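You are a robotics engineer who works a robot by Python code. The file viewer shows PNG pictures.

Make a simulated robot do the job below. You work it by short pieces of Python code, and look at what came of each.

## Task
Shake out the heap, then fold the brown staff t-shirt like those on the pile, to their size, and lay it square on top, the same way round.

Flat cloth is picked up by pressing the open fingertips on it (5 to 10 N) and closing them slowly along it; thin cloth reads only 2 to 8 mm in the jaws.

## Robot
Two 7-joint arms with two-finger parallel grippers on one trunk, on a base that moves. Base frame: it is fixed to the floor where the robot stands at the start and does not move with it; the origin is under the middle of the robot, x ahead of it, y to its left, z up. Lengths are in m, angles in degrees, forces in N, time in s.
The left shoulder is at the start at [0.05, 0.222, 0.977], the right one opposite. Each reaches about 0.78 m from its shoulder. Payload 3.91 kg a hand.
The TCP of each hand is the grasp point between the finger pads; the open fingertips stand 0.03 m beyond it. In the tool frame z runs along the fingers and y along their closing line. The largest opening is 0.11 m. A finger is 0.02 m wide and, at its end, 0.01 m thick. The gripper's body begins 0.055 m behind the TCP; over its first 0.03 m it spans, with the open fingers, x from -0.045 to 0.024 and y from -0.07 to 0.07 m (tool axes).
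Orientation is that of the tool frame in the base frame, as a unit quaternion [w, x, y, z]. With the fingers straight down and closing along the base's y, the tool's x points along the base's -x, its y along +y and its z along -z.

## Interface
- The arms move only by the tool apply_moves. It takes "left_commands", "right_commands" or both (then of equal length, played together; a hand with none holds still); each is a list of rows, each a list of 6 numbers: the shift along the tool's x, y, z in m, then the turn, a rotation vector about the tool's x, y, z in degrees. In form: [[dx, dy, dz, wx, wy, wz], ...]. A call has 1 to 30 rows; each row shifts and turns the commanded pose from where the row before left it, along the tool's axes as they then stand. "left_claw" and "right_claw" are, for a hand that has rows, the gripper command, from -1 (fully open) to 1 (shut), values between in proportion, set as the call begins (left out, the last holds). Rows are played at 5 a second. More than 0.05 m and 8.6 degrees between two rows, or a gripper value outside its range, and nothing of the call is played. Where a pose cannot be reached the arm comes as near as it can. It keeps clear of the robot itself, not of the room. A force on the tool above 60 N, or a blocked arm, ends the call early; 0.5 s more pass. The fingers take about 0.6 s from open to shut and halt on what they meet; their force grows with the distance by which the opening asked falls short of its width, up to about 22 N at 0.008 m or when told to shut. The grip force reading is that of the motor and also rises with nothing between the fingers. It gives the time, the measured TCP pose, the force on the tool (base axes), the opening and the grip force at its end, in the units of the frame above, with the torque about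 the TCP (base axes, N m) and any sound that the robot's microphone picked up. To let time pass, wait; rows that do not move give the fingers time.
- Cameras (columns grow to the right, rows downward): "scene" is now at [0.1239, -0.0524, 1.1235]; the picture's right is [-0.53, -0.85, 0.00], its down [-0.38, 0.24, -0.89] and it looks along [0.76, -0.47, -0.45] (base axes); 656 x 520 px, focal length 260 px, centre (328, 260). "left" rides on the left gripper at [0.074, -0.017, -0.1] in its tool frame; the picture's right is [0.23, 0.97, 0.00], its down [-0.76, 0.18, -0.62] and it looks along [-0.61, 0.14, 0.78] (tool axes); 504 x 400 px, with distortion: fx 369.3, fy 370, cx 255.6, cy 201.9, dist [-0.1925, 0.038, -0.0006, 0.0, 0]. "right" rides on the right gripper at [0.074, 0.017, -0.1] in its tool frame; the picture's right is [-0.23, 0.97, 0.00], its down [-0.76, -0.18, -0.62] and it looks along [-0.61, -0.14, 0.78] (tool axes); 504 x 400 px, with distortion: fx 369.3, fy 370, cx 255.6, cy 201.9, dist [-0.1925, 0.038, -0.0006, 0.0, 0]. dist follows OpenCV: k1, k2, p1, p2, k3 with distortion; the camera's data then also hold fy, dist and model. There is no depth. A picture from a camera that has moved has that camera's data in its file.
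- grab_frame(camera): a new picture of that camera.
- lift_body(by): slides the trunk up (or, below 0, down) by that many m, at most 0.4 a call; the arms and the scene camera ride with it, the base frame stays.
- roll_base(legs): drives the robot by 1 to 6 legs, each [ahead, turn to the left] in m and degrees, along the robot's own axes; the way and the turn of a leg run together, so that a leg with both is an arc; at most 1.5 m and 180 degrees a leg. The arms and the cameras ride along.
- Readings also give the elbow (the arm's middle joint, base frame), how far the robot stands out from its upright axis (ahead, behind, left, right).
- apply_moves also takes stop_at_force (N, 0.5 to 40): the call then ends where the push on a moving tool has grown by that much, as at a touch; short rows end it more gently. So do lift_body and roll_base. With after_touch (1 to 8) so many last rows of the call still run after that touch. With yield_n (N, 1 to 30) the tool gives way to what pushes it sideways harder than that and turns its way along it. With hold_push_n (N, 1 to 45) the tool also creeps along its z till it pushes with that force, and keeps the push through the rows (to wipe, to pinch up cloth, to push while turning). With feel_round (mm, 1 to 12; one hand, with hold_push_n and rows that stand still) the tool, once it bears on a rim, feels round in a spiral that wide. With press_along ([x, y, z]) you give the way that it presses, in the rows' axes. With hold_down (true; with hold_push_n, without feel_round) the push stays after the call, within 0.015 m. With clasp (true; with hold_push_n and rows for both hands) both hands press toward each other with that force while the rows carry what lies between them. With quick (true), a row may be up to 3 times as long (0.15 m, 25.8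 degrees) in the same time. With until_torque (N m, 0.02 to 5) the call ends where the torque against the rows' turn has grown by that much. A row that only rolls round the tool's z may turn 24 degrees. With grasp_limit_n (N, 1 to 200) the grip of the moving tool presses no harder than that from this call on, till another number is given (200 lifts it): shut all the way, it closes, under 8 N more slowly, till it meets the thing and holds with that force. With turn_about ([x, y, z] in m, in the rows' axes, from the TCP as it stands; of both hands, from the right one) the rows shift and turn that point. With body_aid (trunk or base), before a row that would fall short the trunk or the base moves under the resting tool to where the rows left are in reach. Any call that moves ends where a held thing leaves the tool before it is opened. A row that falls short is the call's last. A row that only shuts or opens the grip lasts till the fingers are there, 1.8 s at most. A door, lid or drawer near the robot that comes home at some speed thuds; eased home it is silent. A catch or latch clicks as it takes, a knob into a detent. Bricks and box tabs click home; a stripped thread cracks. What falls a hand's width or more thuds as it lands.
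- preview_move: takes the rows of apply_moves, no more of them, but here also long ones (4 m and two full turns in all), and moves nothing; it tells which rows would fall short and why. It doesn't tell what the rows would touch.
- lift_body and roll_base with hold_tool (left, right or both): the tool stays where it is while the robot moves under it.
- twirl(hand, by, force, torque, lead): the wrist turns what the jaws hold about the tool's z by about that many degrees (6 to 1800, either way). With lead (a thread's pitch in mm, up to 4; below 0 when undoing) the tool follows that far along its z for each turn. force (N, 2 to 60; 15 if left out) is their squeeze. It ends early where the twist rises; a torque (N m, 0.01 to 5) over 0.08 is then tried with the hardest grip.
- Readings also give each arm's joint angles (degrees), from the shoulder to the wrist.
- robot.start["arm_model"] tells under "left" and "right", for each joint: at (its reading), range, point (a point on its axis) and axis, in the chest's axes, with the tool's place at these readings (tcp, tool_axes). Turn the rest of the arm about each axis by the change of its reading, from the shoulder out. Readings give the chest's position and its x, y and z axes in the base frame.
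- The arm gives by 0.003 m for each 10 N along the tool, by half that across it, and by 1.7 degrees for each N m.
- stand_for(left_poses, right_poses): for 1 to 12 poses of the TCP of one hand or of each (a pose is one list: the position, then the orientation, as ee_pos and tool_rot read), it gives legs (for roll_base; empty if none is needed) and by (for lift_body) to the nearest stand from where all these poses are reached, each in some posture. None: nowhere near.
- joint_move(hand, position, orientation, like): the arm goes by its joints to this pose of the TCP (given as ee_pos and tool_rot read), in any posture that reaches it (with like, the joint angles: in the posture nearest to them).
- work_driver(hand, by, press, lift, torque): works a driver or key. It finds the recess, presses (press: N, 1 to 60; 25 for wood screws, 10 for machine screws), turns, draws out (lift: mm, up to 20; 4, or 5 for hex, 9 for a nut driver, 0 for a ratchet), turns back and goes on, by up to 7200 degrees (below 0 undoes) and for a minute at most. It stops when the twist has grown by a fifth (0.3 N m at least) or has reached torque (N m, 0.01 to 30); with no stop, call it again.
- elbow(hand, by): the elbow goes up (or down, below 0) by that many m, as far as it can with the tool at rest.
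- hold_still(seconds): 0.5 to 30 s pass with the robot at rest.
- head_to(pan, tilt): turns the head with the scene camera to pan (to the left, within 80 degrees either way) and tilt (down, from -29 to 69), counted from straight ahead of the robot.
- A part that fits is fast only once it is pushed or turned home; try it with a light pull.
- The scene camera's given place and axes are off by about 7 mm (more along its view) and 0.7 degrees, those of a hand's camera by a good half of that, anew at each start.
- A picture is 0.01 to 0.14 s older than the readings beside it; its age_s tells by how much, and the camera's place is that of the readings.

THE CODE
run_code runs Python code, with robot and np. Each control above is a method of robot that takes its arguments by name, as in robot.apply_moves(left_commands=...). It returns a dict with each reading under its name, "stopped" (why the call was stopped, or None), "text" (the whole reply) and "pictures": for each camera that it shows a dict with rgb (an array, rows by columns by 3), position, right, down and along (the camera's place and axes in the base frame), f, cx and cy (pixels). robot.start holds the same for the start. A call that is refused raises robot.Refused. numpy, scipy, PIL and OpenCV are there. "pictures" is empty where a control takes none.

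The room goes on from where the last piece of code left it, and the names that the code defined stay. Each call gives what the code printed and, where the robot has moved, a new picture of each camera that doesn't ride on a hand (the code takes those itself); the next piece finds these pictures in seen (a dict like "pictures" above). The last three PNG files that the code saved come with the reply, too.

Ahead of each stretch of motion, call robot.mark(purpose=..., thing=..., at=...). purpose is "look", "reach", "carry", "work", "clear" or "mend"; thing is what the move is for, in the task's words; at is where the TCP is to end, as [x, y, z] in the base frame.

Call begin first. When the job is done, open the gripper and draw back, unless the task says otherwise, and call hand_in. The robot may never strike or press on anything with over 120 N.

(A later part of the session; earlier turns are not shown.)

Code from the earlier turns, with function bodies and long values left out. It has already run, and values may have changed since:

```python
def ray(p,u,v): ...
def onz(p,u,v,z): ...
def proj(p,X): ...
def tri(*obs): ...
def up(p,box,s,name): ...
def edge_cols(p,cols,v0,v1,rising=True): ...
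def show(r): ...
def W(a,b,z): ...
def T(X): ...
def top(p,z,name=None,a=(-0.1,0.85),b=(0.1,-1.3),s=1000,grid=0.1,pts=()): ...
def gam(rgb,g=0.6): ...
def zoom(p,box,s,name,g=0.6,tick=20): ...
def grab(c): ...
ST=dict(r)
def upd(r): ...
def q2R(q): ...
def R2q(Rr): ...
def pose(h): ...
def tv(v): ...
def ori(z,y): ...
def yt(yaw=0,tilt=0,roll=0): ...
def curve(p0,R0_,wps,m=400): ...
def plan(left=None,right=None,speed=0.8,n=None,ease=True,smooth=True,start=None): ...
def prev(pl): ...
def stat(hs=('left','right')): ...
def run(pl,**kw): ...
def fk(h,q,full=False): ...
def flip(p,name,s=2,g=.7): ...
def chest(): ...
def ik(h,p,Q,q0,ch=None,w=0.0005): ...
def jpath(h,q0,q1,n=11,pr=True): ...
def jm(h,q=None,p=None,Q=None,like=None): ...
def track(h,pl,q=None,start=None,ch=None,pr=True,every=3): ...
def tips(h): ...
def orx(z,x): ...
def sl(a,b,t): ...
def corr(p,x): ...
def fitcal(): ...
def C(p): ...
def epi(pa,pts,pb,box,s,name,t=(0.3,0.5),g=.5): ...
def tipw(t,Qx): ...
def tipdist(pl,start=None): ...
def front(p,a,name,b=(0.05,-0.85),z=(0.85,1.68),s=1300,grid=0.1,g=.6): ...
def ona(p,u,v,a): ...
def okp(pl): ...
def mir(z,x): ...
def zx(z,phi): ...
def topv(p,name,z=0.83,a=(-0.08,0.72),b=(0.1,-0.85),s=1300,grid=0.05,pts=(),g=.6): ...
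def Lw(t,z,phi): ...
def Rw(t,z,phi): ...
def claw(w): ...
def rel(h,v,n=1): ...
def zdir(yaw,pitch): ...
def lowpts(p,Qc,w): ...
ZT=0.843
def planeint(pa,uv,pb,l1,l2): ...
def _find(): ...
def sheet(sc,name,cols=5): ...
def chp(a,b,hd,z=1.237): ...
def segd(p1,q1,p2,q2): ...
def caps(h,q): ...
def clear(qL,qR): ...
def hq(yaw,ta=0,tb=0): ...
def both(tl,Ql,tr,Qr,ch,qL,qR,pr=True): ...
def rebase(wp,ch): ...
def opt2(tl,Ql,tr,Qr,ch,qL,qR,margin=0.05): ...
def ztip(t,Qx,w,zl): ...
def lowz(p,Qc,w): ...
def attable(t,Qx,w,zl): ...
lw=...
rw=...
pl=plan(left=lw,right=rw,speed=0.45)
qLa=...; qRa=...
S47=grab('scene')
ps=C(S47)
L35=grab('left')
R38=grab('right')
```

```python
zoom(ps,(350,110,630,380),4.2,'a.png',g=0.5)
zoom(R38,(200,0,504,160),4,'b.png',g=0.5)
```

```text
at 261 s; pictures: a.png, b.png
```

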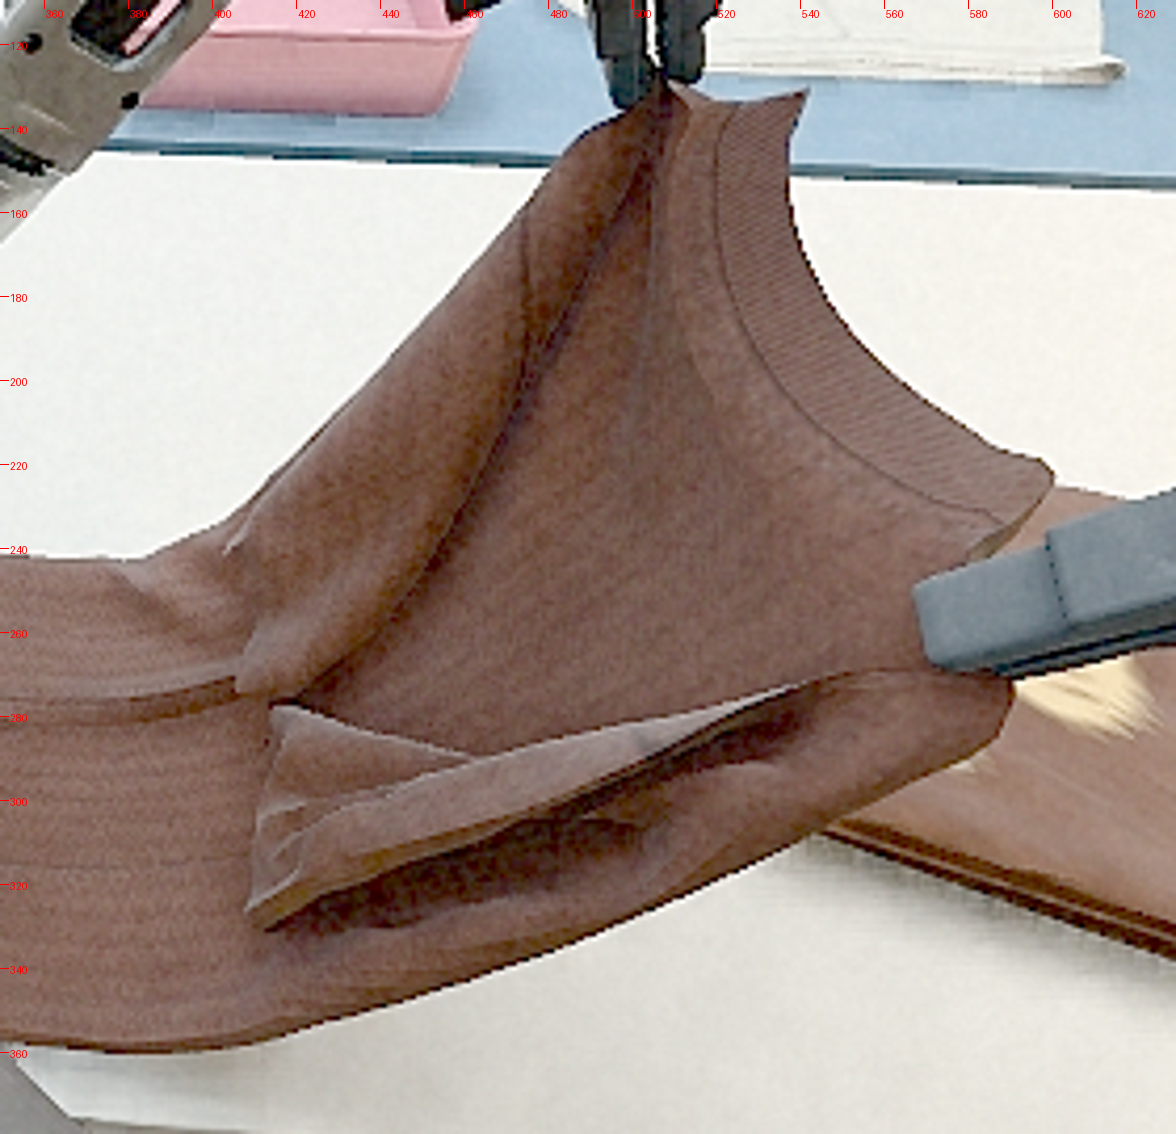

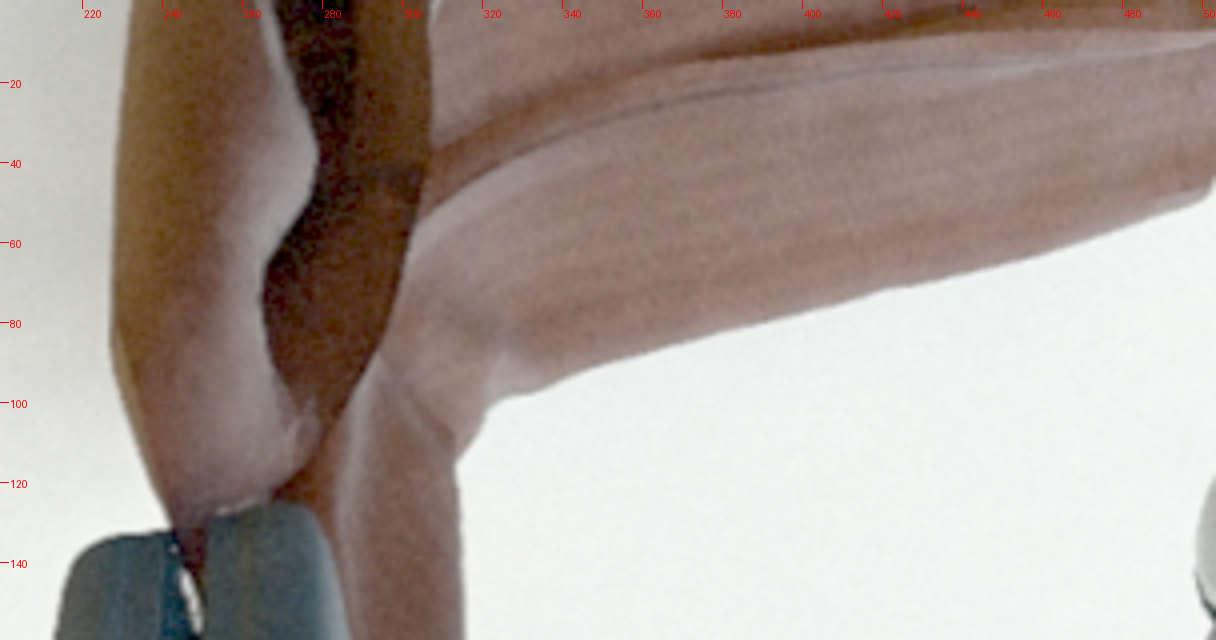

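```python
qL1=np.array(ST['left_joint angles']);qR1=np.array(ST['right_joint angles'])
path=[(-0.52,0.305,16,-30,10,10),(-0.45,0.30,15,-28,6,8),(-0.39,0.24,14,-26,4,6),(-0.33,0.18,14,-24,3,6),(-0.25,0.10,13,-22,3,8),(-0.165,0.02,13,-20,3,10)]
for hd in (-40,-20,5):
    qa,qb=qL1,qR1; print('heading',hd)
    for bb,hh,la,lb,ra,rb in path:
        if hd==-40 and bb>-0.3: continue
        print(bb,hh,end=' '); qa,qb=opt2((0.287,bb,ZT+hh),hq(0,la,lb),(0.054,bb+0.004,ZT+hh),hq(0,ra,rb),chp(-0.2165,-0.359,hd),qa,qb)
```

```text
heading -40
-0.52 0.305 L [  59.   44.  -30.  117.   64. -103.   90.] R [ 97.  14. -72. 112. 100. -92.  61.] err 0.0 0.0 0.057 Lcam-Rbody 0.079 Rcam-trunk
-0.45 0.3 L [  51.   56.  -20.  124.   74. -103.   87.] R [107.   1. -79. 107. 107. -86.  68.] err 0.0 0.0 0.05 Lcam-Rbody 0.042 Rcam-trunk
-0.39 0.24 L [ 29.  84. -18. 130.  82. -75.  83.] R [107. -11. -88. 103. 103. -78.  74.] err 0.0 0.0 0.047 Lcam-Rbody 0.011 Rcam-chest
-0.33 0.18 L [ 18. 111. -34. 133.  86. -40.  78.] R [ 91. -21. -90.  98.  89. -80.  80.] err 0.002 2.6 0.04 Lup-Rcam 0.003 Rcam-chest
heading -20
-0.52 0.305 L [  66.   13.  -37.   98.   53. -103.   76.] R [  87.   31.  -58.  128.  100. -103.   78.] err 0.0 0.0 0.057 Lcam-Rbody 0.071 Rcam-chest
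-0.45 0.3 L [  65.   27.  -37.  106.   63. -103.   77.] R [ 98.  18. -71. 121. 103. -95.  86.] err 0.0 0.0 0.05 Lcam-Rbody 0.042 Rcam-trunk
-0.39 0.24 L [ 53.  38. -34. 113.  65. -99.  72.] R [ 95.   6. -80. 117.  94. -91.  92.] err 0.0 0.0 0.047 Lcam-Rbody 0.028 Rcam-trunk
-0.33 0.18 L [ 39.  49. -30. 118.  65. -90.  66.] R [ 89.  -6. -89. 109.  86. -86.  95.] err 0.0 0.0 0.045 Lcam-Rbody 0.032 Rcam-trunk
-0.25 0.1 L [ 22.  64. -28. 116.  69. -71.  55.] R [ 66. -19. -90.  94.  64. -91.  91.] err 0.0 0.0 0.047 Lcam-Rbody 0.059 Rcam-trunk
-0.165 0.02 L [  7.  74. -29. 107.  74. -51.  42.] R [ 40. -21. -90.  82.  39. -77.  79.] err 0.012 12.0 0.057 Lcam-Rbody 0.043 Rfore-trunk
heading 5
-0.52 0.305 L [ 93.  -6. -75.  68.  83. -71.  69.] R [  88.   60.  -49.  142.  116. -105.   91.] err 0.005 5.5 0.045 Lcam-Rbody 0.029 Rcam-chest
-0.45 0.3 L [ 93.   6. -75.  78.  86. -73.  68.] R [ 98.  43. -64. 140. 110. -99. 105.] err 0.0 0.0 0.05 Lcam-Rbody 0.028 Rcam-chest
-0.39 0.24 L [ 86.  16. -78.  87.  84. -71.  65.] R [ 92.  29. -76. 136.  96. -95. 113.] err 0.0 0.0 0.047 Lcam-Rbody 0.028 Rcam-trunk
-0.33 0.18 L [ 81.  25. -81.  92.  81. -67.  61.] R [ 86.  17. -86. 127.  84. -90. 115.] err 0.0 0.0 0.045 Lcam-Rbody 0.032 Rcam-trunk
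-0.25 0.1 L [ 73.  35. -84.  92.  80. -61.  50.] R [ 78.   3. -96. 112.  70. -83. 115.] err 0.0 0.0 0.047 Lcam-Rbody 0.059 Rcam-trunk
-0.165 0.02 L [ 65.  42. -85.  85.  81. -54.  35.] R [ 65. -11. -99.  88.  60. -76. 107.] err 0.0 0.0 0.047 Lcam-Rbody 0.11 Rcam-trunk
at 261 s; pictures: none, as the robot has not moved
```

```python
path=[(-0.46,0.305,22,-30,8,8),(-0.39,0.24,20,-26,6,6),(-0.33,0.18,18,-24,4,6),(-0.25,0.10,15,-22,3,8),(-0.165,0.02,14,-20,3,8)]
qa,qb=[51,56,-20,124,74,-103,87],[107,1,-79,107,107,-86,68]
for bb,hh,la,lb,ra,rb in path:
    print(bb,hh,end=' '); qa,qb=opt2((0.287,bb,ZT+hh),hq(0,la,lb),(0.054,bb+0.004,ZT+hh),hq(0,ra,rb),chp(-0.274,-0.34,2),qa,qb)
lw=[tipw((0.287,-0.53,ZT+0.308),hq(0,19,-31)),tipw((0.287,-0.465,ZT+0.305),hq(0,22,-30))]
rw=[tipw((0.053,-0.526,ZT+0.308),hq(0,11,10)),tipw((0.054,-0.459,ZT+0.305),hq(0,7,8))]
pl=plan(left=lw,right=rw,speed=0.4); print(tipdist(pl))
if okp(pl):
    robot.mark(purpose='work',thing='half fold of the brown t-shirt',at=list(map(float,lw[-1][0])))
    run(pl); stat()
    print(clear(np.array(ST['left_joint angles']),np.array(ST['right_joint angles'])))
```

```text
-0.46 0.305 L [ 98.   4. -85.  68.  88. -62.  65.] R [111.  50. -82. 131. 108. -90.  85.] err 0.0 0.0 0.042 Lcam-Rbody 0.084 Rcam-chest
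-0.39 0.24 L [ 93.  14. -88.  77.  87. -61.  63.] R [104.  33. -90. 127.  97. -84.  96.] err 0.0 0.0 0.04 Lcam-Rbody 0.083 Rcam-trunk
-0.33 0.18 L [ 88.  22. -91.  81.  86. -58.  58.] R [ 97.  20. -95. 119.  89. -79. 101.] err 0.0 0.0 0.039 Lcam-Rbody 0.084 Rcam-trunk
-0.25 0.1 L [ 80.  31. -93.  79.  88. -54.  46.] R [  87.    5. -102.  104.   79.  -72.  103.] err 0.0 0.0 0.043 Lcam-Rbody 0.103 Rcam-trunk
-0.165 0.02 L [ 71.  36. -93.  72.  90. -49.  30.] R [  71.  -11. -101.   79.   69.  -72.   97.] err 0.0 0.0 0.045 Lcam-Rbody 0.144 Rcam-trunk
[0.236 0.235 0.235 0.234 0.234 0.233 0.233 0.233 0.233]
9 rows: every row is in reach
["left joints allow a turn about the tool's z of: [270.0, -90.0]", "right joints allow a turn about the tool's z of: [140.0, -240.0]"]
left T [ 0.2761 -0.4513  1.1717] z [ 0.36 -0.48 -0.8 ] y [ 0.1   0.87 -0.48] F [1.6, -0.7, 0.2] w 0.004 g 21.8 q [55.2, 57.8, -28.0, 127.9, 67.7, -98.1, 91.3] elb [ 0.24 -0.13  1.16]
right T [ 0.0505 -0.4631  1.1776] z [ 0.12  0.14 -0.98] y [-0.01  0.99  0.14] F [0.1, -0.3, -2.1] w 0.0024 g 22.3 q [95.6, 0.6, -69.4, 107.7, 98.2, -97.5, 69.1] elb [-0.09 -0.74  1.27]
t 262.9 stopped None chest [-0.2165 -0.3591  1.2365] hd -50.1
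((np.float64(0.04), 'Lcam-Rbody'), (np.float64(0.047), 'Rcam-trunk'))
at 263 s; pictures: scene
```

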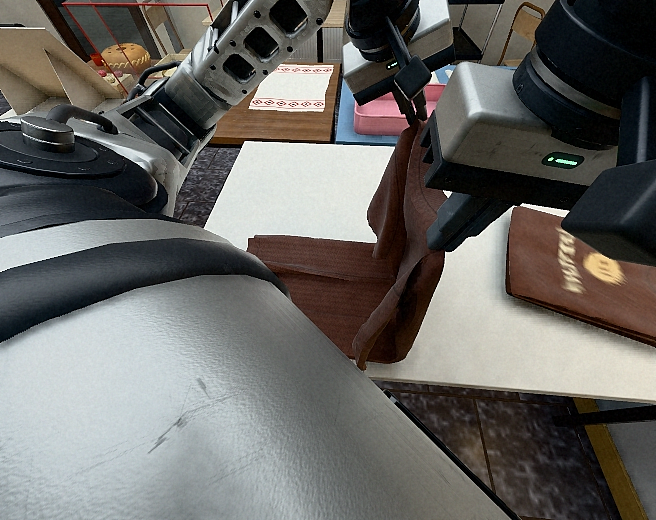

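```python
robot.mark(purpose='work',thing='half fold of the brown t-shirt',at=list(map(float,pose('left')[0])))
r=upd(robot.roll_base(legs=[[-0.06,42]],hold_tool='both')); print([l for l in r['text'].split('\n') if not l.startswith(('left_','right_'))]); stat()
upd(robot.head_to(pan=5,tilt=55))
S48=grab('scene'); ps=C(S48); L36=grab('left'); R39=grab('right')
topv(ps,'a.png',z=0.848,a=(-0.05,0.45),b=(0.05,-0.8),s=1500)
zoom(ps,(220,120,480,400),3.8,'b.png',g=0.5); zoom(R39,(0,0,504,400),2,'c.png')
```

```text
['t: 269.8', 'trunk travel left (down, up): [-0.479, 0.004]', 'robot x, y, heading: [0.239, -0.0326, -8.3]', 'stands out: [0.57, 0.29, 0.29, 0.49]', 'chest position: [0.24, -0.0328, 1.2366]', 'chest axes: [[0.9896, -0.1442, 0.0], [0.1442, 0.9896, 0.0001], [0.0, -0.0001, 1.0]]', 'head pan, tilt: [45.1, 55.0]']
left T [ 0.2771 -0.4524  1.1719] z [ 0.36 -0.48 -0.8 ] y [ 0.09  0.87 -0.48] F [1.0, 1.1, -0.5] w 0.004 g 22.0 q [78.8, -4.6, -53.1, 68.4, 58.2, -82.2, 59.6] elb [ 0.07 -0.15  1.19]
right T [ 0.0504 -0.4641  1.1776] z [ 0.12  0.14 -0.98] y [-0.    0.99  0.14] F [0.1, 0.6, -1.1] w 0.0024 g 22.0 q [91.3, 46.1, -61.1, 130.5, 103.8, -103.4, 88.6] elb [ 0.01 -0.76  1.25]
t 269.8 stopped None chest [-0.2711 -0.34    1.2366] hd -8.3
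at 271 s; pictures: scene, a.png, b.png, c.png
```

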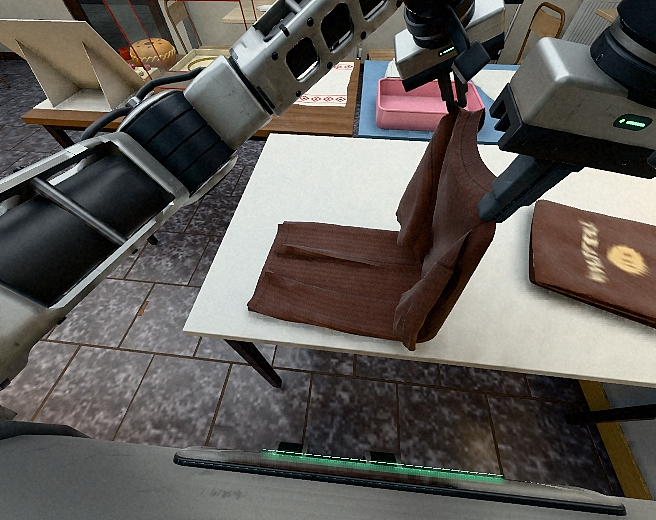

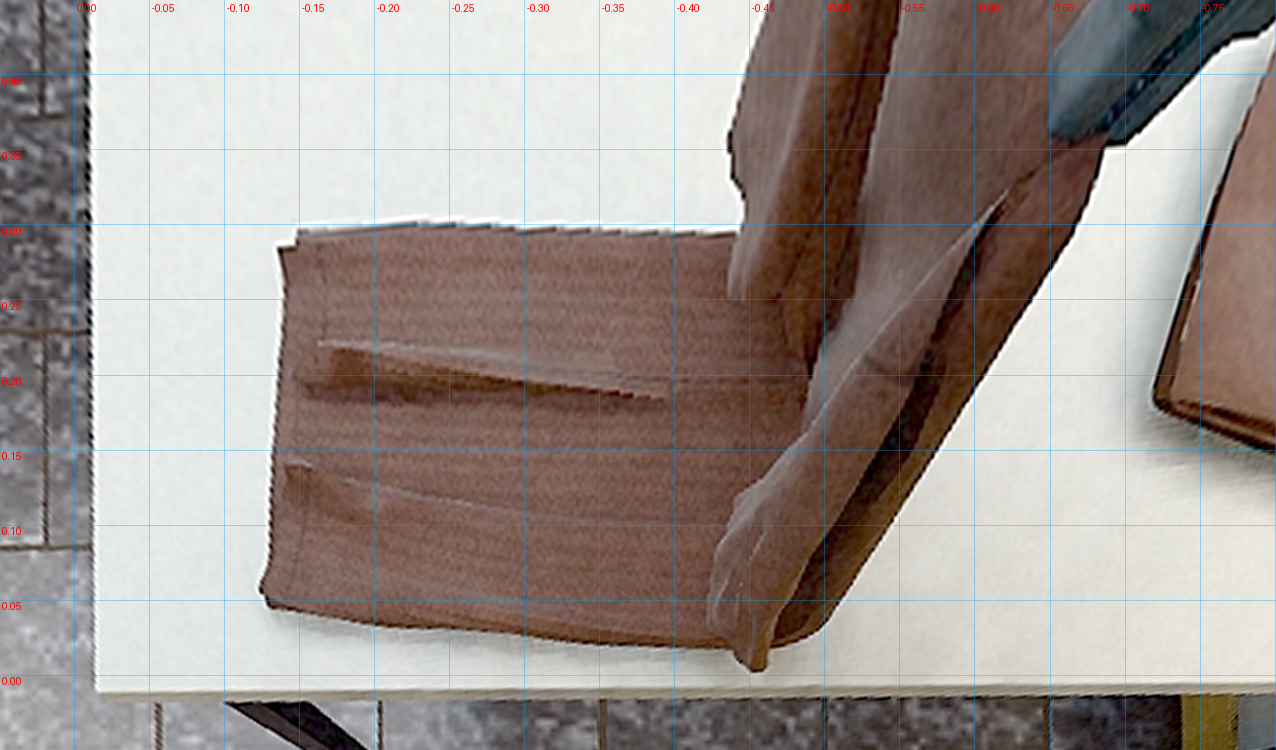

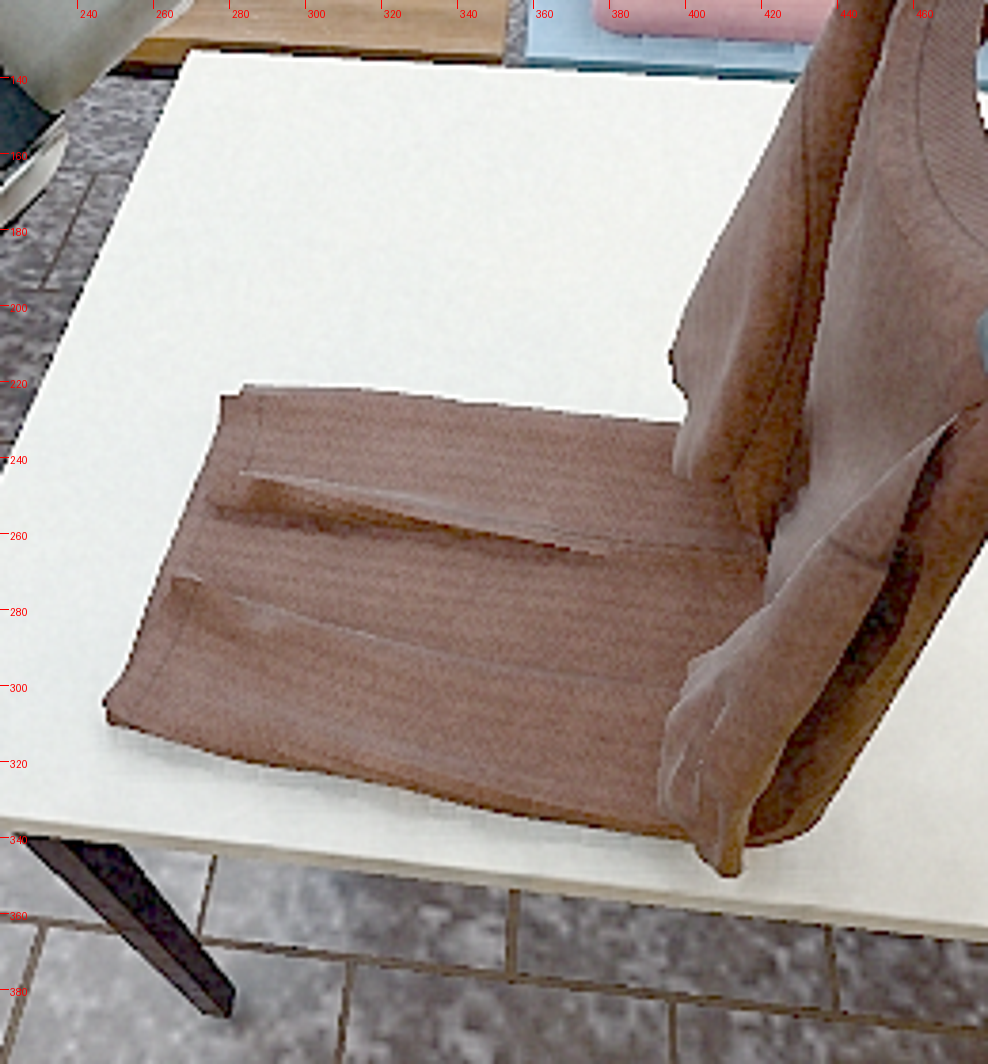

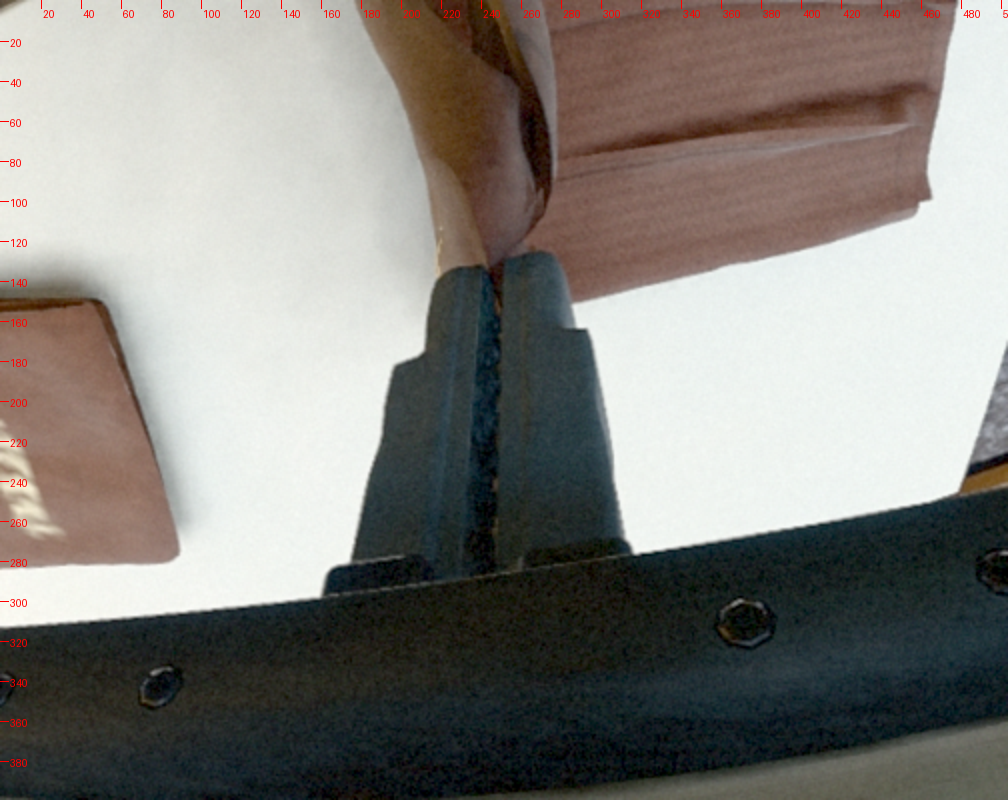

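```python
p47=C(S47)
print(T(p47['position']).round(3),T(ps['position']).round(3))
X,e=tri((p47,360,367),(ps,412,350)); print('tip',T(X).round(3),np.round(e,4))
X,e=tri((p47,353,345),(ps,393,325)); print('cuff',T(X).round(3),np.round(e,4))
for z in (0.86,0.88,0.90,0.92,0.94): print(z,T(onz(ps,412,350,z)).round(3),T(onz(p47,360,367,z)).round(3),'|',T(onz(ps,400,295,z)).round(3),'| far',T(onz(ps,399,246,z)).round(3),T(onz(ps,396,214,z)).round(3))
print(T(onz(ps,436,337,0.86)).round(3),[T(t).round(3) for t in tips('right')])
zoom(ps,(370,200,510,365),7,'a.png',g=0.45,tick=10)
zoom(L36,(0,0,504,400),2,'b.png',g=0.5)
```

```text
[-0.107 -0.37   1.341] [-0.153 -0.322  1.34 ]
tip [-0.045 -0.402  1.032] [0.0102 0.0102]
cuff [ 0.005 -0.396  0.964] [0.0048 0.0048]
0.86 [-0.001 -0.453  0.86 ] [ 0.004 -0.413  0.86 ] | [ 0.109 -0.435  0.86 ] | far [ 0.237 -0.437  0.86 ] [ 0.341 -0.433  0.86 ]
0.88 [-0.007 -0.447  0.88 ] [-0.001 -0.411  0.88 ] | [ 0.098 -0.43   0.88 ] | far [ 0.221 -0.433  0.88 ] [ 0.321 -0.429  0.88 ]
0.9 [-0.013 -0.442  0.9  ] [-0.006 -0.409  0.9  ] | [ 0.087 -0.426  0.9  ] | far [ 0.205 -0.428  0.9  ] [ 0.3   -0.424  0.9  ]
0.92 [-0.02  -0.436  0.92 ] [-0.01  -0.408  0.92 ] | [ 0.076 -0.421  0.92 ] | far [ 0.189 -0.423  0.92 ] [ 0.28  -0.419  0.92 ]
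0.94 [-0.026 -0.431  0.94 ] [-0.015 -0.406  0.94 ] | [ 0.065 -0.416  0.94 ] | far [ 0.172 -0.418  0.94 ] [ 0.259 -0.415  0.94 ]
[ 0.029 -0.498  0.86 ] [array([ 0.054, -0.454,  1.149]), array([ 0.054, -0.466,  1.147])]
at 271 s; pictures: a.png, b.png
```

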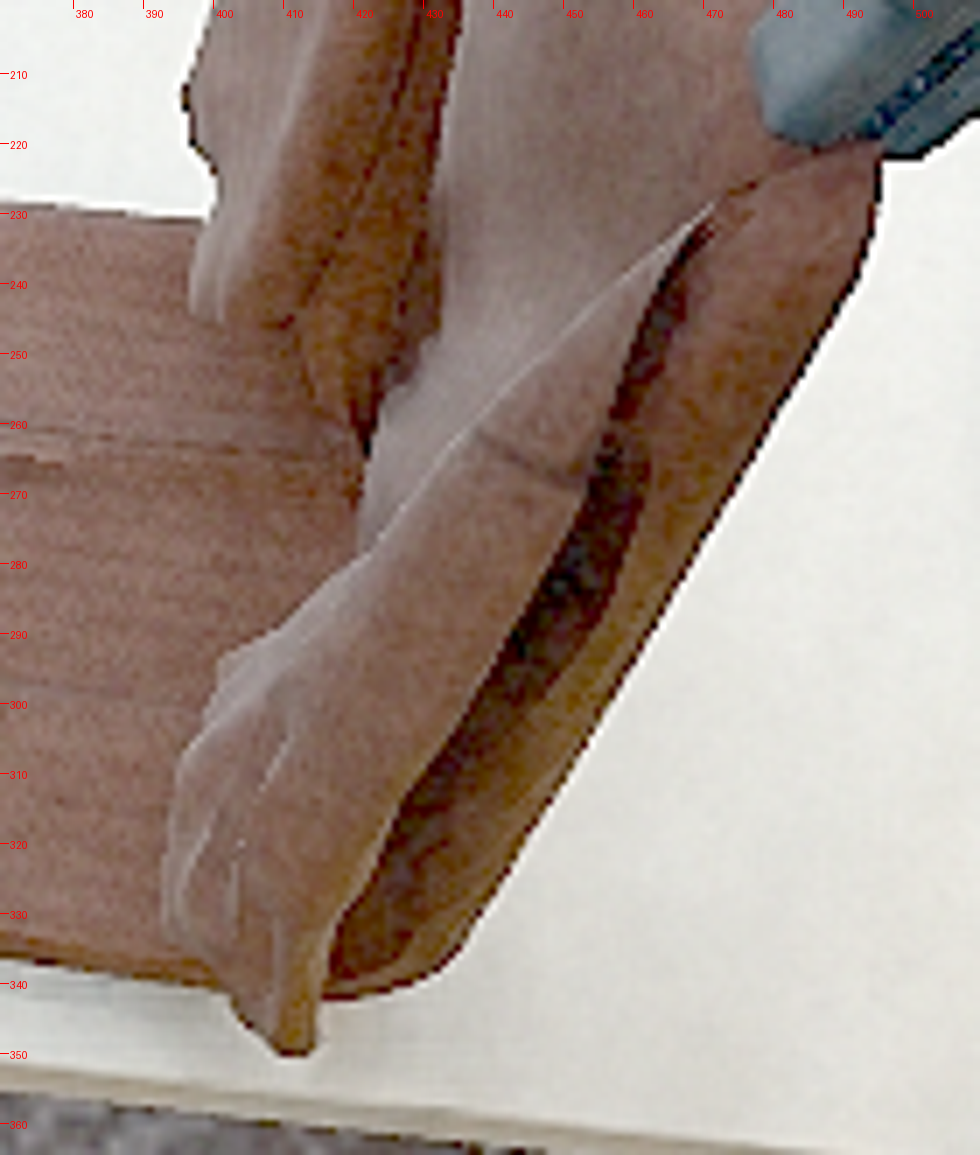

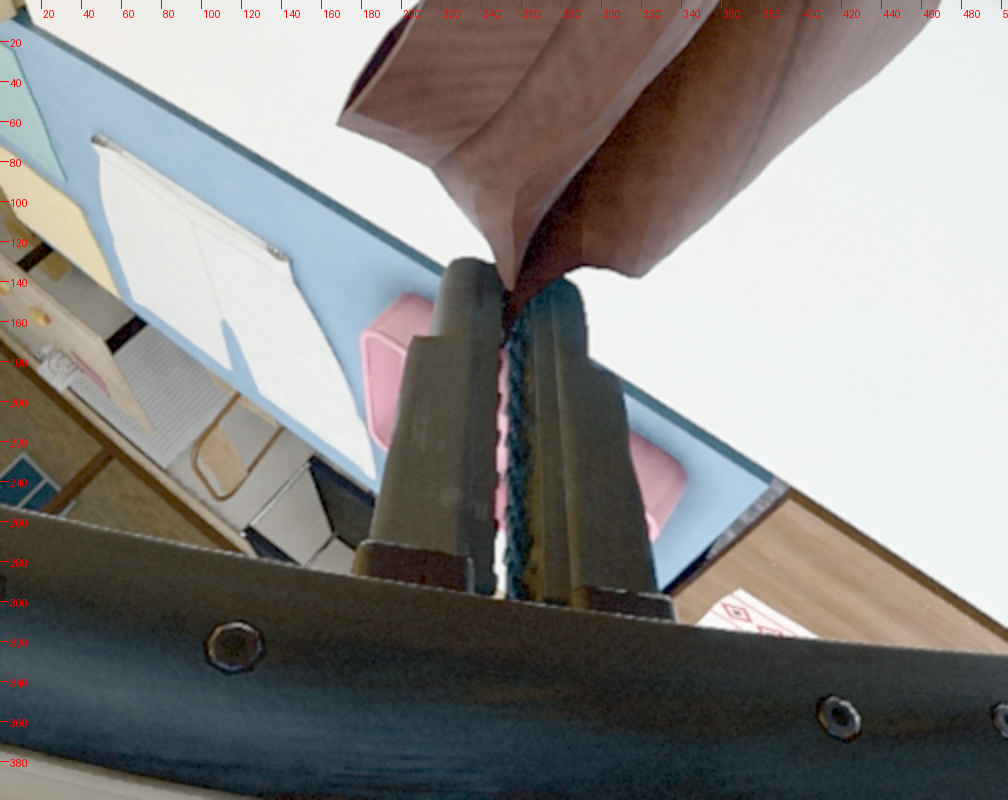

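```python
qL1=np.array(ST['left_joint angles']);qR1=np.array(ST['right_joint angles'])
lw=[tipw((0.288,-0.462,ZT+0.297),hq(0,19,-34))]
rw=[tipw((0.132,-0.462,ZT+0.285),hq(0,34,20))]
pl=plan(left=lw,right=rw,speed=0.6)
qa,_=track('left',pl); qb,_=track('right',pl); print(clear(qa,qb))
if okp(pl) and clear(qa,qb)[0][0]>0.0:
    robot.mark(purpose='mend',thing='near sleeve of the brown t-shirt',at=list(map(float,rw[-1][0])))
    run(pl); stat()
    S49=grab('scene'); ps=C(S49)
    zoom(ps,(330,130,520,370),4.5,'a.png',g=0.45,tick=10)
```

```text
0 [ 79.  -4. -53.  68.  58. -82.  59.] 0.0 0.0 [ 0.07 -0.15  1.19]
3 [ 77.  -4. -52.  68.  60. -81.  58.] 0.0 0.0 [ 0.06 -0.14  1.18]
6 [ 76.  -3. -51.  68.  61. -81.  57.] 0.0 0.0 [ 0.06 -0.14  1.18]
7 [ 76.  -3. -51.  68.  62. -81.  57.] 0.0 0.0 [ 0.06 -0.14  1.18]
0 [  91.   47.  -61.  131.  102. -103.   88.] 0.0 0.0 [ 0.01 -0.76  1.25]
3 [ 86.  53. -61. 136.  88. -94.  84.] 0.0 0.0 [-0.01 -0.78  1.23]
6 [ 80.  59. -61. 140.  73. -82.  81.] 0.0 0.0 [-0.04 -0.8   1.22]
7 [ 79.  60. -62. 141.  71. -81.  81.] 0.0 0.0 [-0.04 -0.8   1.21]
((np.float64(0.029), 'Lcam-Rbody'), (np.float64(0.112), 'Rcam-chest'))
8 rows: every row is in reach
["left joints allow a turn about the tool's z of: [230.0, -130.0]", "right joints allow a turn about the tool's z of: [90.0, -250.0]"]
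left T [ 0.2783 -0.4456  1.1635] z [ 0.31 -0.55 -0.78] y [ 0.1   0.83 -0.55] F [0.1, 0.4, -1.5] w 0.004 g 22.2 q [76.1, -2.9, -50.7, 68.7, 61.3, -80.7, 56.9] elb [ 0.06 -0.14  1.18]
right T [ 0.1156 -0.4719  1.1511] z [ 0.54  0.32 -0.78] y [-0.1   0.94  0.32] F [-1.8, -1.6, -0.1] w 0.0024 g 22.4 q [78.3, 59.4, -60.9, 140.3, 70.6, -81.5, 80.4] elb [-0.04 -0.8   1.21]
t 273.4 stopped None chest [-0.271  -0.3399  1.2366] hd -8.3
at 274 s; pictures: scene, a.png
```

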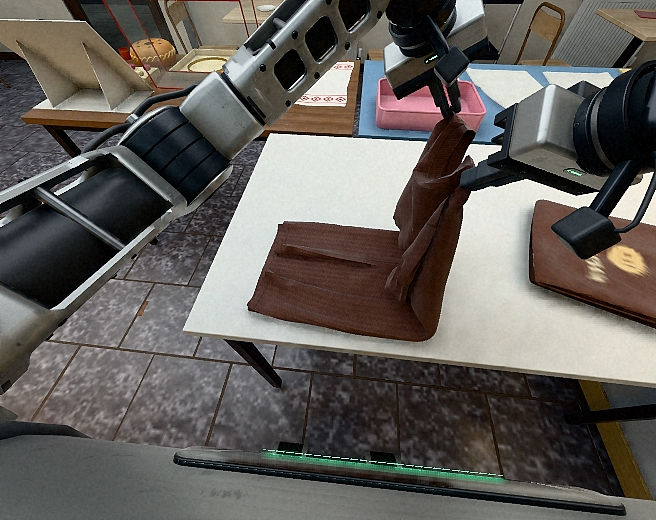

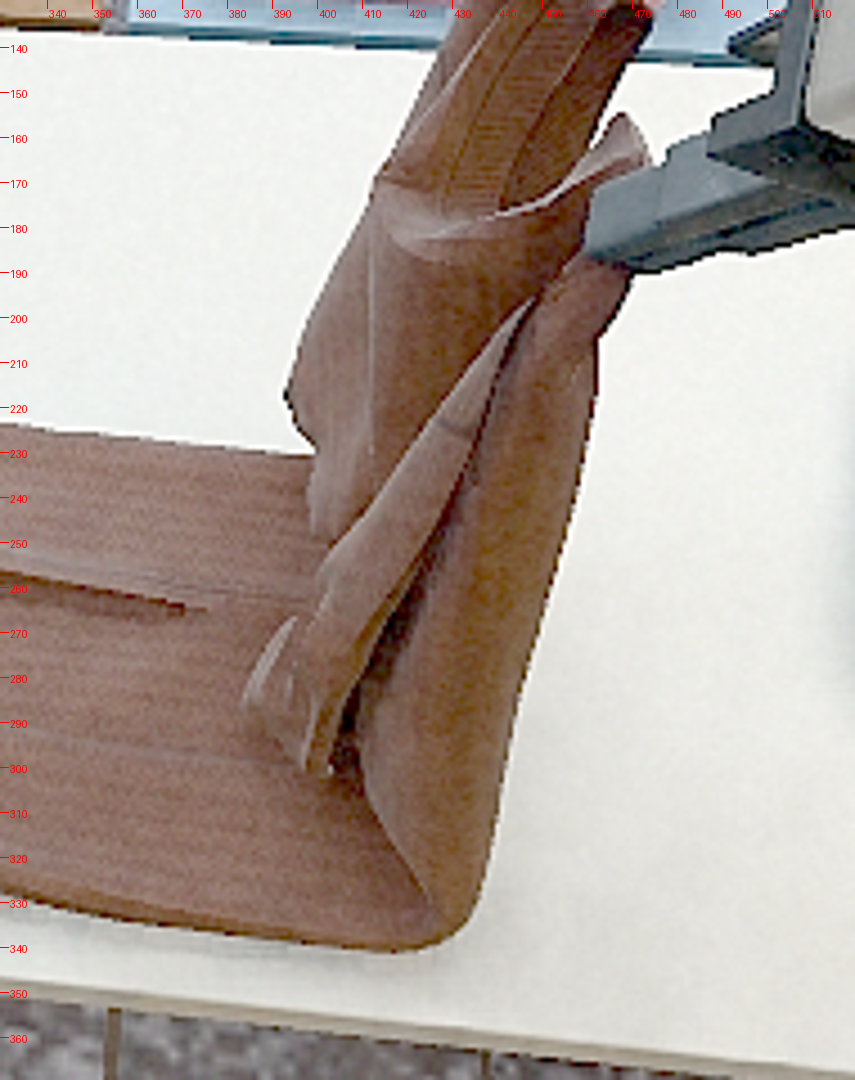

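```python
lw=[tipw((0.288,-0.428,ZT+0.25),hq(0,19,-32)),tipw((0.288,-0.388,ZT+0.208),hq(0,19,-29)),tipw((0.288,-0.345,ZT+0.172),hq(0,18,-26))]
rw=[tipw((0.131,-0.428,ZT+0.238),hq(0,33,19)),tipw((0.118,-0.386,ZT+0.198),hq(0,28,16)),tipw((0.072,-0.338,ZT+0.17),hq(0,14,10))]
pl=plan(left=lw,right=rw,speed=0.45)
qa,_=track('left',pl); qb,_=track('right',pl); print(clear(qa,qb))
if okp(pl):
    robot.mark(purpose='work',thing='half fold of the brown t-shirt',at=list(map(float,rw[-1][0])))
    run(pl); stat()
    S50=grab('scene'); ps=C(S50); R40=grab('right')
    zoom(ps,(230,150,490,370),4.5,'a.png',g=0.45,tick=10); zoom(R40,(0,0,504,400),2,'b.png')
    topv(ps,'c.png',z=0.848,a=(-0.05,0.45),b=(0.0,-0.65),s=1600)
```

```text
0 [ 75.  -2. -51.  70.  61. -81.  57.] 0.0 0.0 [ 0.06 -0.13  1.17]
3 [ 70.   3. -52.  75.  60. -80.  55.] 0.0 0.0 [ 0.06 -0.11  1.15]
6 [ 65.   9. -54.  79.  59. -79.  53.] 0.0 0.0 [ 0.05 -0.08  1.12]
9 [ 63.  13. -54.  81.  59. -79.  51.] 0.0 0.0 [ 0.04 -0.06  1.11]
11 [ 62.  14. -54.  81.  59. -79.  50.] 0.0 0.0 [ 0.03 -0.05  1.11]
0 [ 78.  58. -62. 140.  69. -82.  81.] 0.0 0.0 [-0.04 -0.8   1.21]
3 [ 73.  50. -68. 140.  58. -83.  87.] 0.0 0.0 [-0.01 -0.77  1.18]
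6 [ 72.  38. -75. 135.  54. -89.  93.] 0.0 0.0 [ 0.03 -0.72  1.16]
9 [ 72.  27. -77. 129.  61. -95.  97.] 0.0 0.0 [ 0.05 -0.67  1.16]
11 [ 72.  24. -77. 127.  64. -97.  99.] 0.0 0.0 [ 0.06 -0.65  1.15]
((np.float64(0.042), 'Lcam-Rbody'), (np.float64(0.076), 'Rcam-trunk'))
12 rows: every row is in reach
["left joints allow a turn about the tool's z of: [230.0, -150.0]", "right joints allow a turn about the tool's z of: [80.0, -280.0]"]
left T [ 0.2789 -0.3318  1.0405] z [ 0.3  -0.43 -0.85] y [ 0.07  0.9  -0.43] F [-0.7, -0.9, -1.7] w 0.004 g 21.9 q [61.7, 14.0, -53.1, 81.2, 59.0, -79.8, 50.1] elb [ 0.03 -0.05  1.11]
right T [ 0.0654 -0.3426  1.0423] z [ 0.25  0.18 -0.95] y [-0.02  0.98  0.18] F [-0.7, -1.1, -0.7] w 0.0024 g 22.6 q [72.3, 23.6, -76.8, 126.9, 64.0, -96.8, 99.1] elb [ 0.06 -0.65  1.16]
t 277.5 stopped None chest [-0.2711 -0.34    1.2366] hd -8.3
at 278 s; pictures: scene, a.png, b.png, c.png
```

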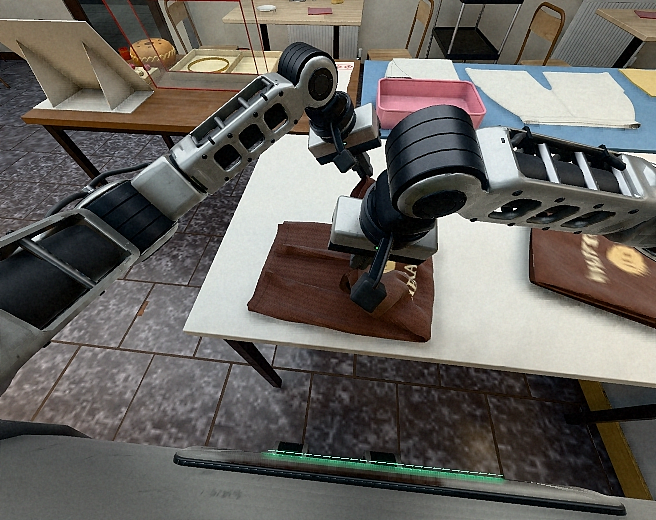

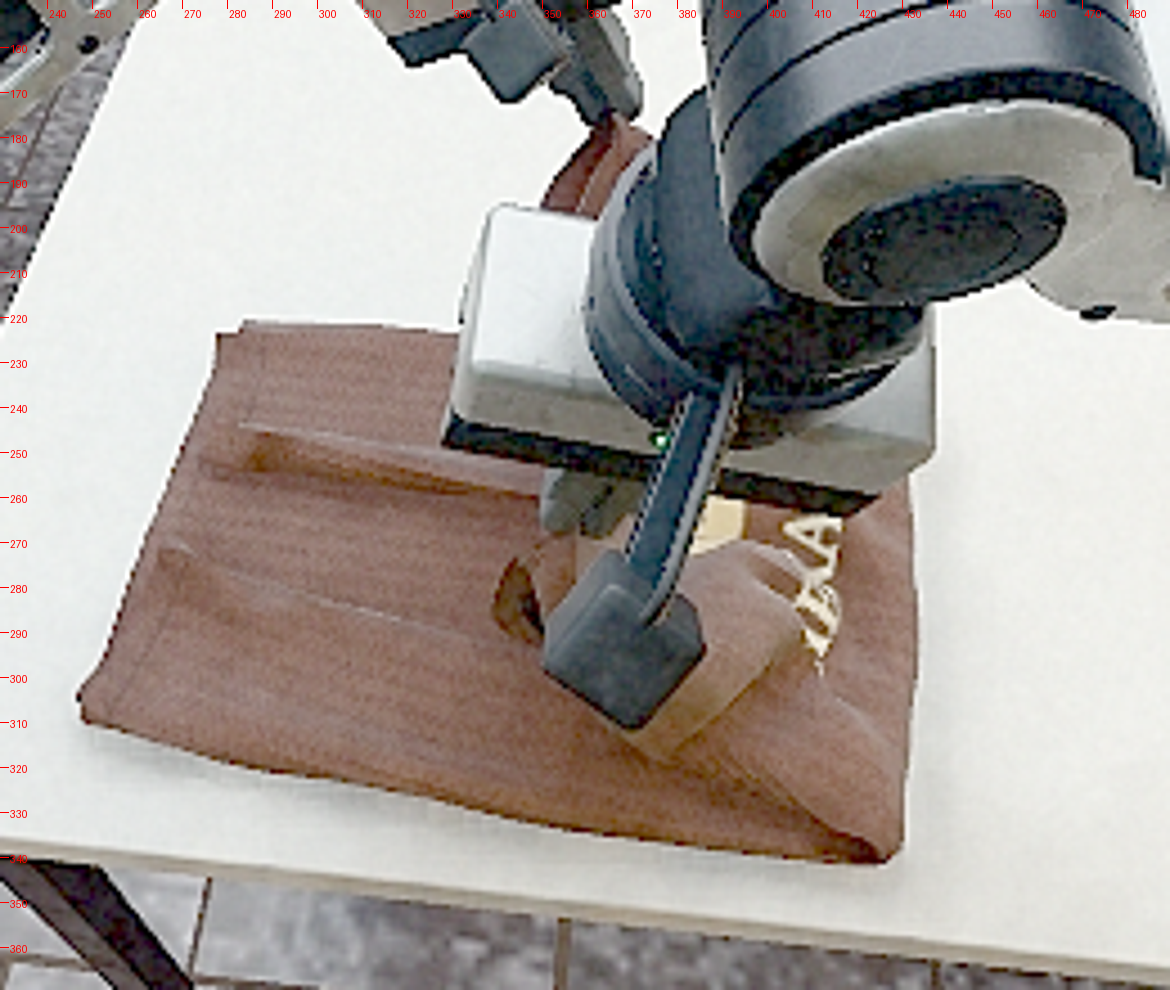

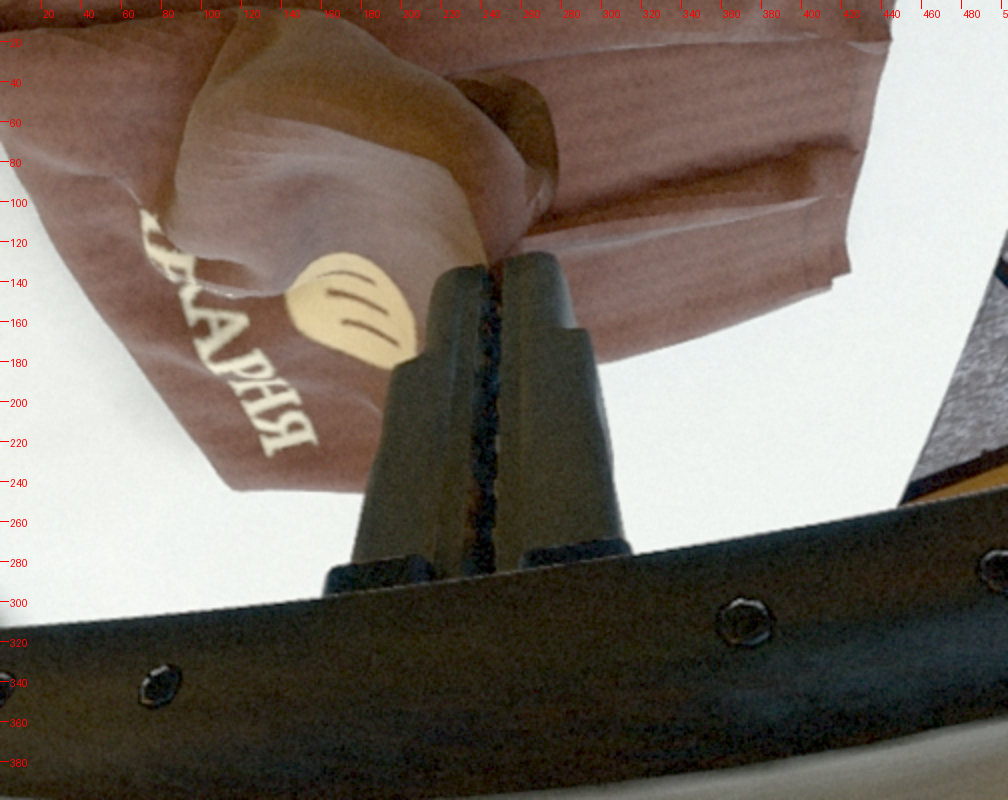

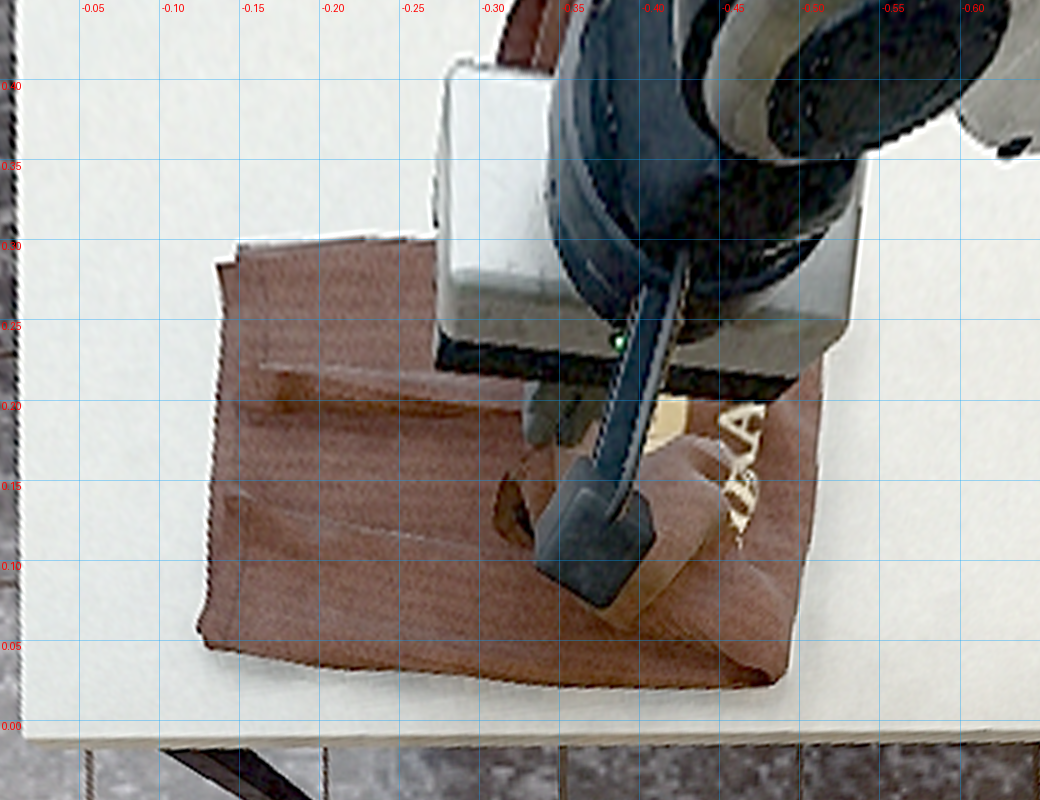

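```python
lw=[tipw((0.286,-0.312,ZT+0.192),hq(0,18,-25)),tipw((0.284,-0.272,ZT+0.192),hq(0,18,-23))]
rw=[tipw((0.051,-0.302,ZT+0.192),hq(0,7,9)),tipw((0.046,-0.26,ZT+0.192),hq(0,5,10))]
pl=plan(left=lw,right=rw,speed=0.35); print(tipdist(pl))
qa,_=track('left',pl); qb,_=track('right',pl); print(clear(qa,qb))
if okp(pl):
    robot.mark(purpose='work',thing='half fold of the brown t-shirt',at=list(map(float,rw[-1][0])))
    run(pl); stat()
    S51=grab('scene'); ps=C(S51); R41=grab('right')
    zoom(ps,(230,150,490,370),4.5,'a.png',g=0.45,tick=10); zoom(R41,(0,0,504,400),2,'b.png')
    topv(ps,'c.png',z=0.848,a=(-0.05,0.45),b=(0.0,-0.65),s=1600)
```

```text
[0.219 0.225 0.232 0.236 0.238 0.239 0.238]
0 [ 62.  14. -53.  82.  59. -80.  50.] 0.0 0.0 [ 0.03 -0.05  1.11]
3 [ 63.  19. -51.  85.  62. -84.  49.] 0.0 0.0 [ 0.03 -0.03  1.12]
6 [ 62.  23. -50.  87.  63. -85.  47.] 0.0 0.0 [ 0.02 -0.01  1.12]
0 [ 73.  22. -76. 126.  66. -98. 100.] 0.0 0.0 [ 0.06 -0.65  1.16]
3 [  75.   13.  -74.  119.   74. -101.  102.] 0.0 0.0 [ 0.07 -0.6   1.16]
6 [  75.    7.  -74.  113.   74. -100.  102.] 0.0 0.0 [ 0.07 -0.57  1.16]
((np.float64(0.046), 'Lcam-Rbody'), (np.float64(0.082), 'Rcam-trunk'))
7 rows: every row is in reach
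["left joints allow a turn about the tool's z of: [220.0, -160.0]", "right joints allow a turn about the tool's z of: [70.0, -270.0]"]
left T [ 0.2751 -0.2605  1.0614] z [ 0.3  -0.39 -0.87] y [ 0.06  0.92 -0.39] F [-0.8, 0.0, -1.9] w 0.004 g 22.5 q [62.8, 23.6, -50.5, 87.1, 64.1, -84.7, 47.3] elb [ 0.02 -0.    1.12]
right T [ 0.0433 -0.265   1.0642] z [ 0.09  0.17 -0.98] y [-0.01  0.98  0.17] F [0.3, -2.0, 0.0] w 0.0024 g 22.0 q [74.7, 6.9, -74.2, 112.9, 73.4, -99.8, 102.2] elb [ 0.07 -0.57  1.16]
t 280.0 stopped None chest [-0.2711 -0.3399  1.2364] hd -8.3
at 280 s; pictures: scene, a.png, b.png, c.png
```

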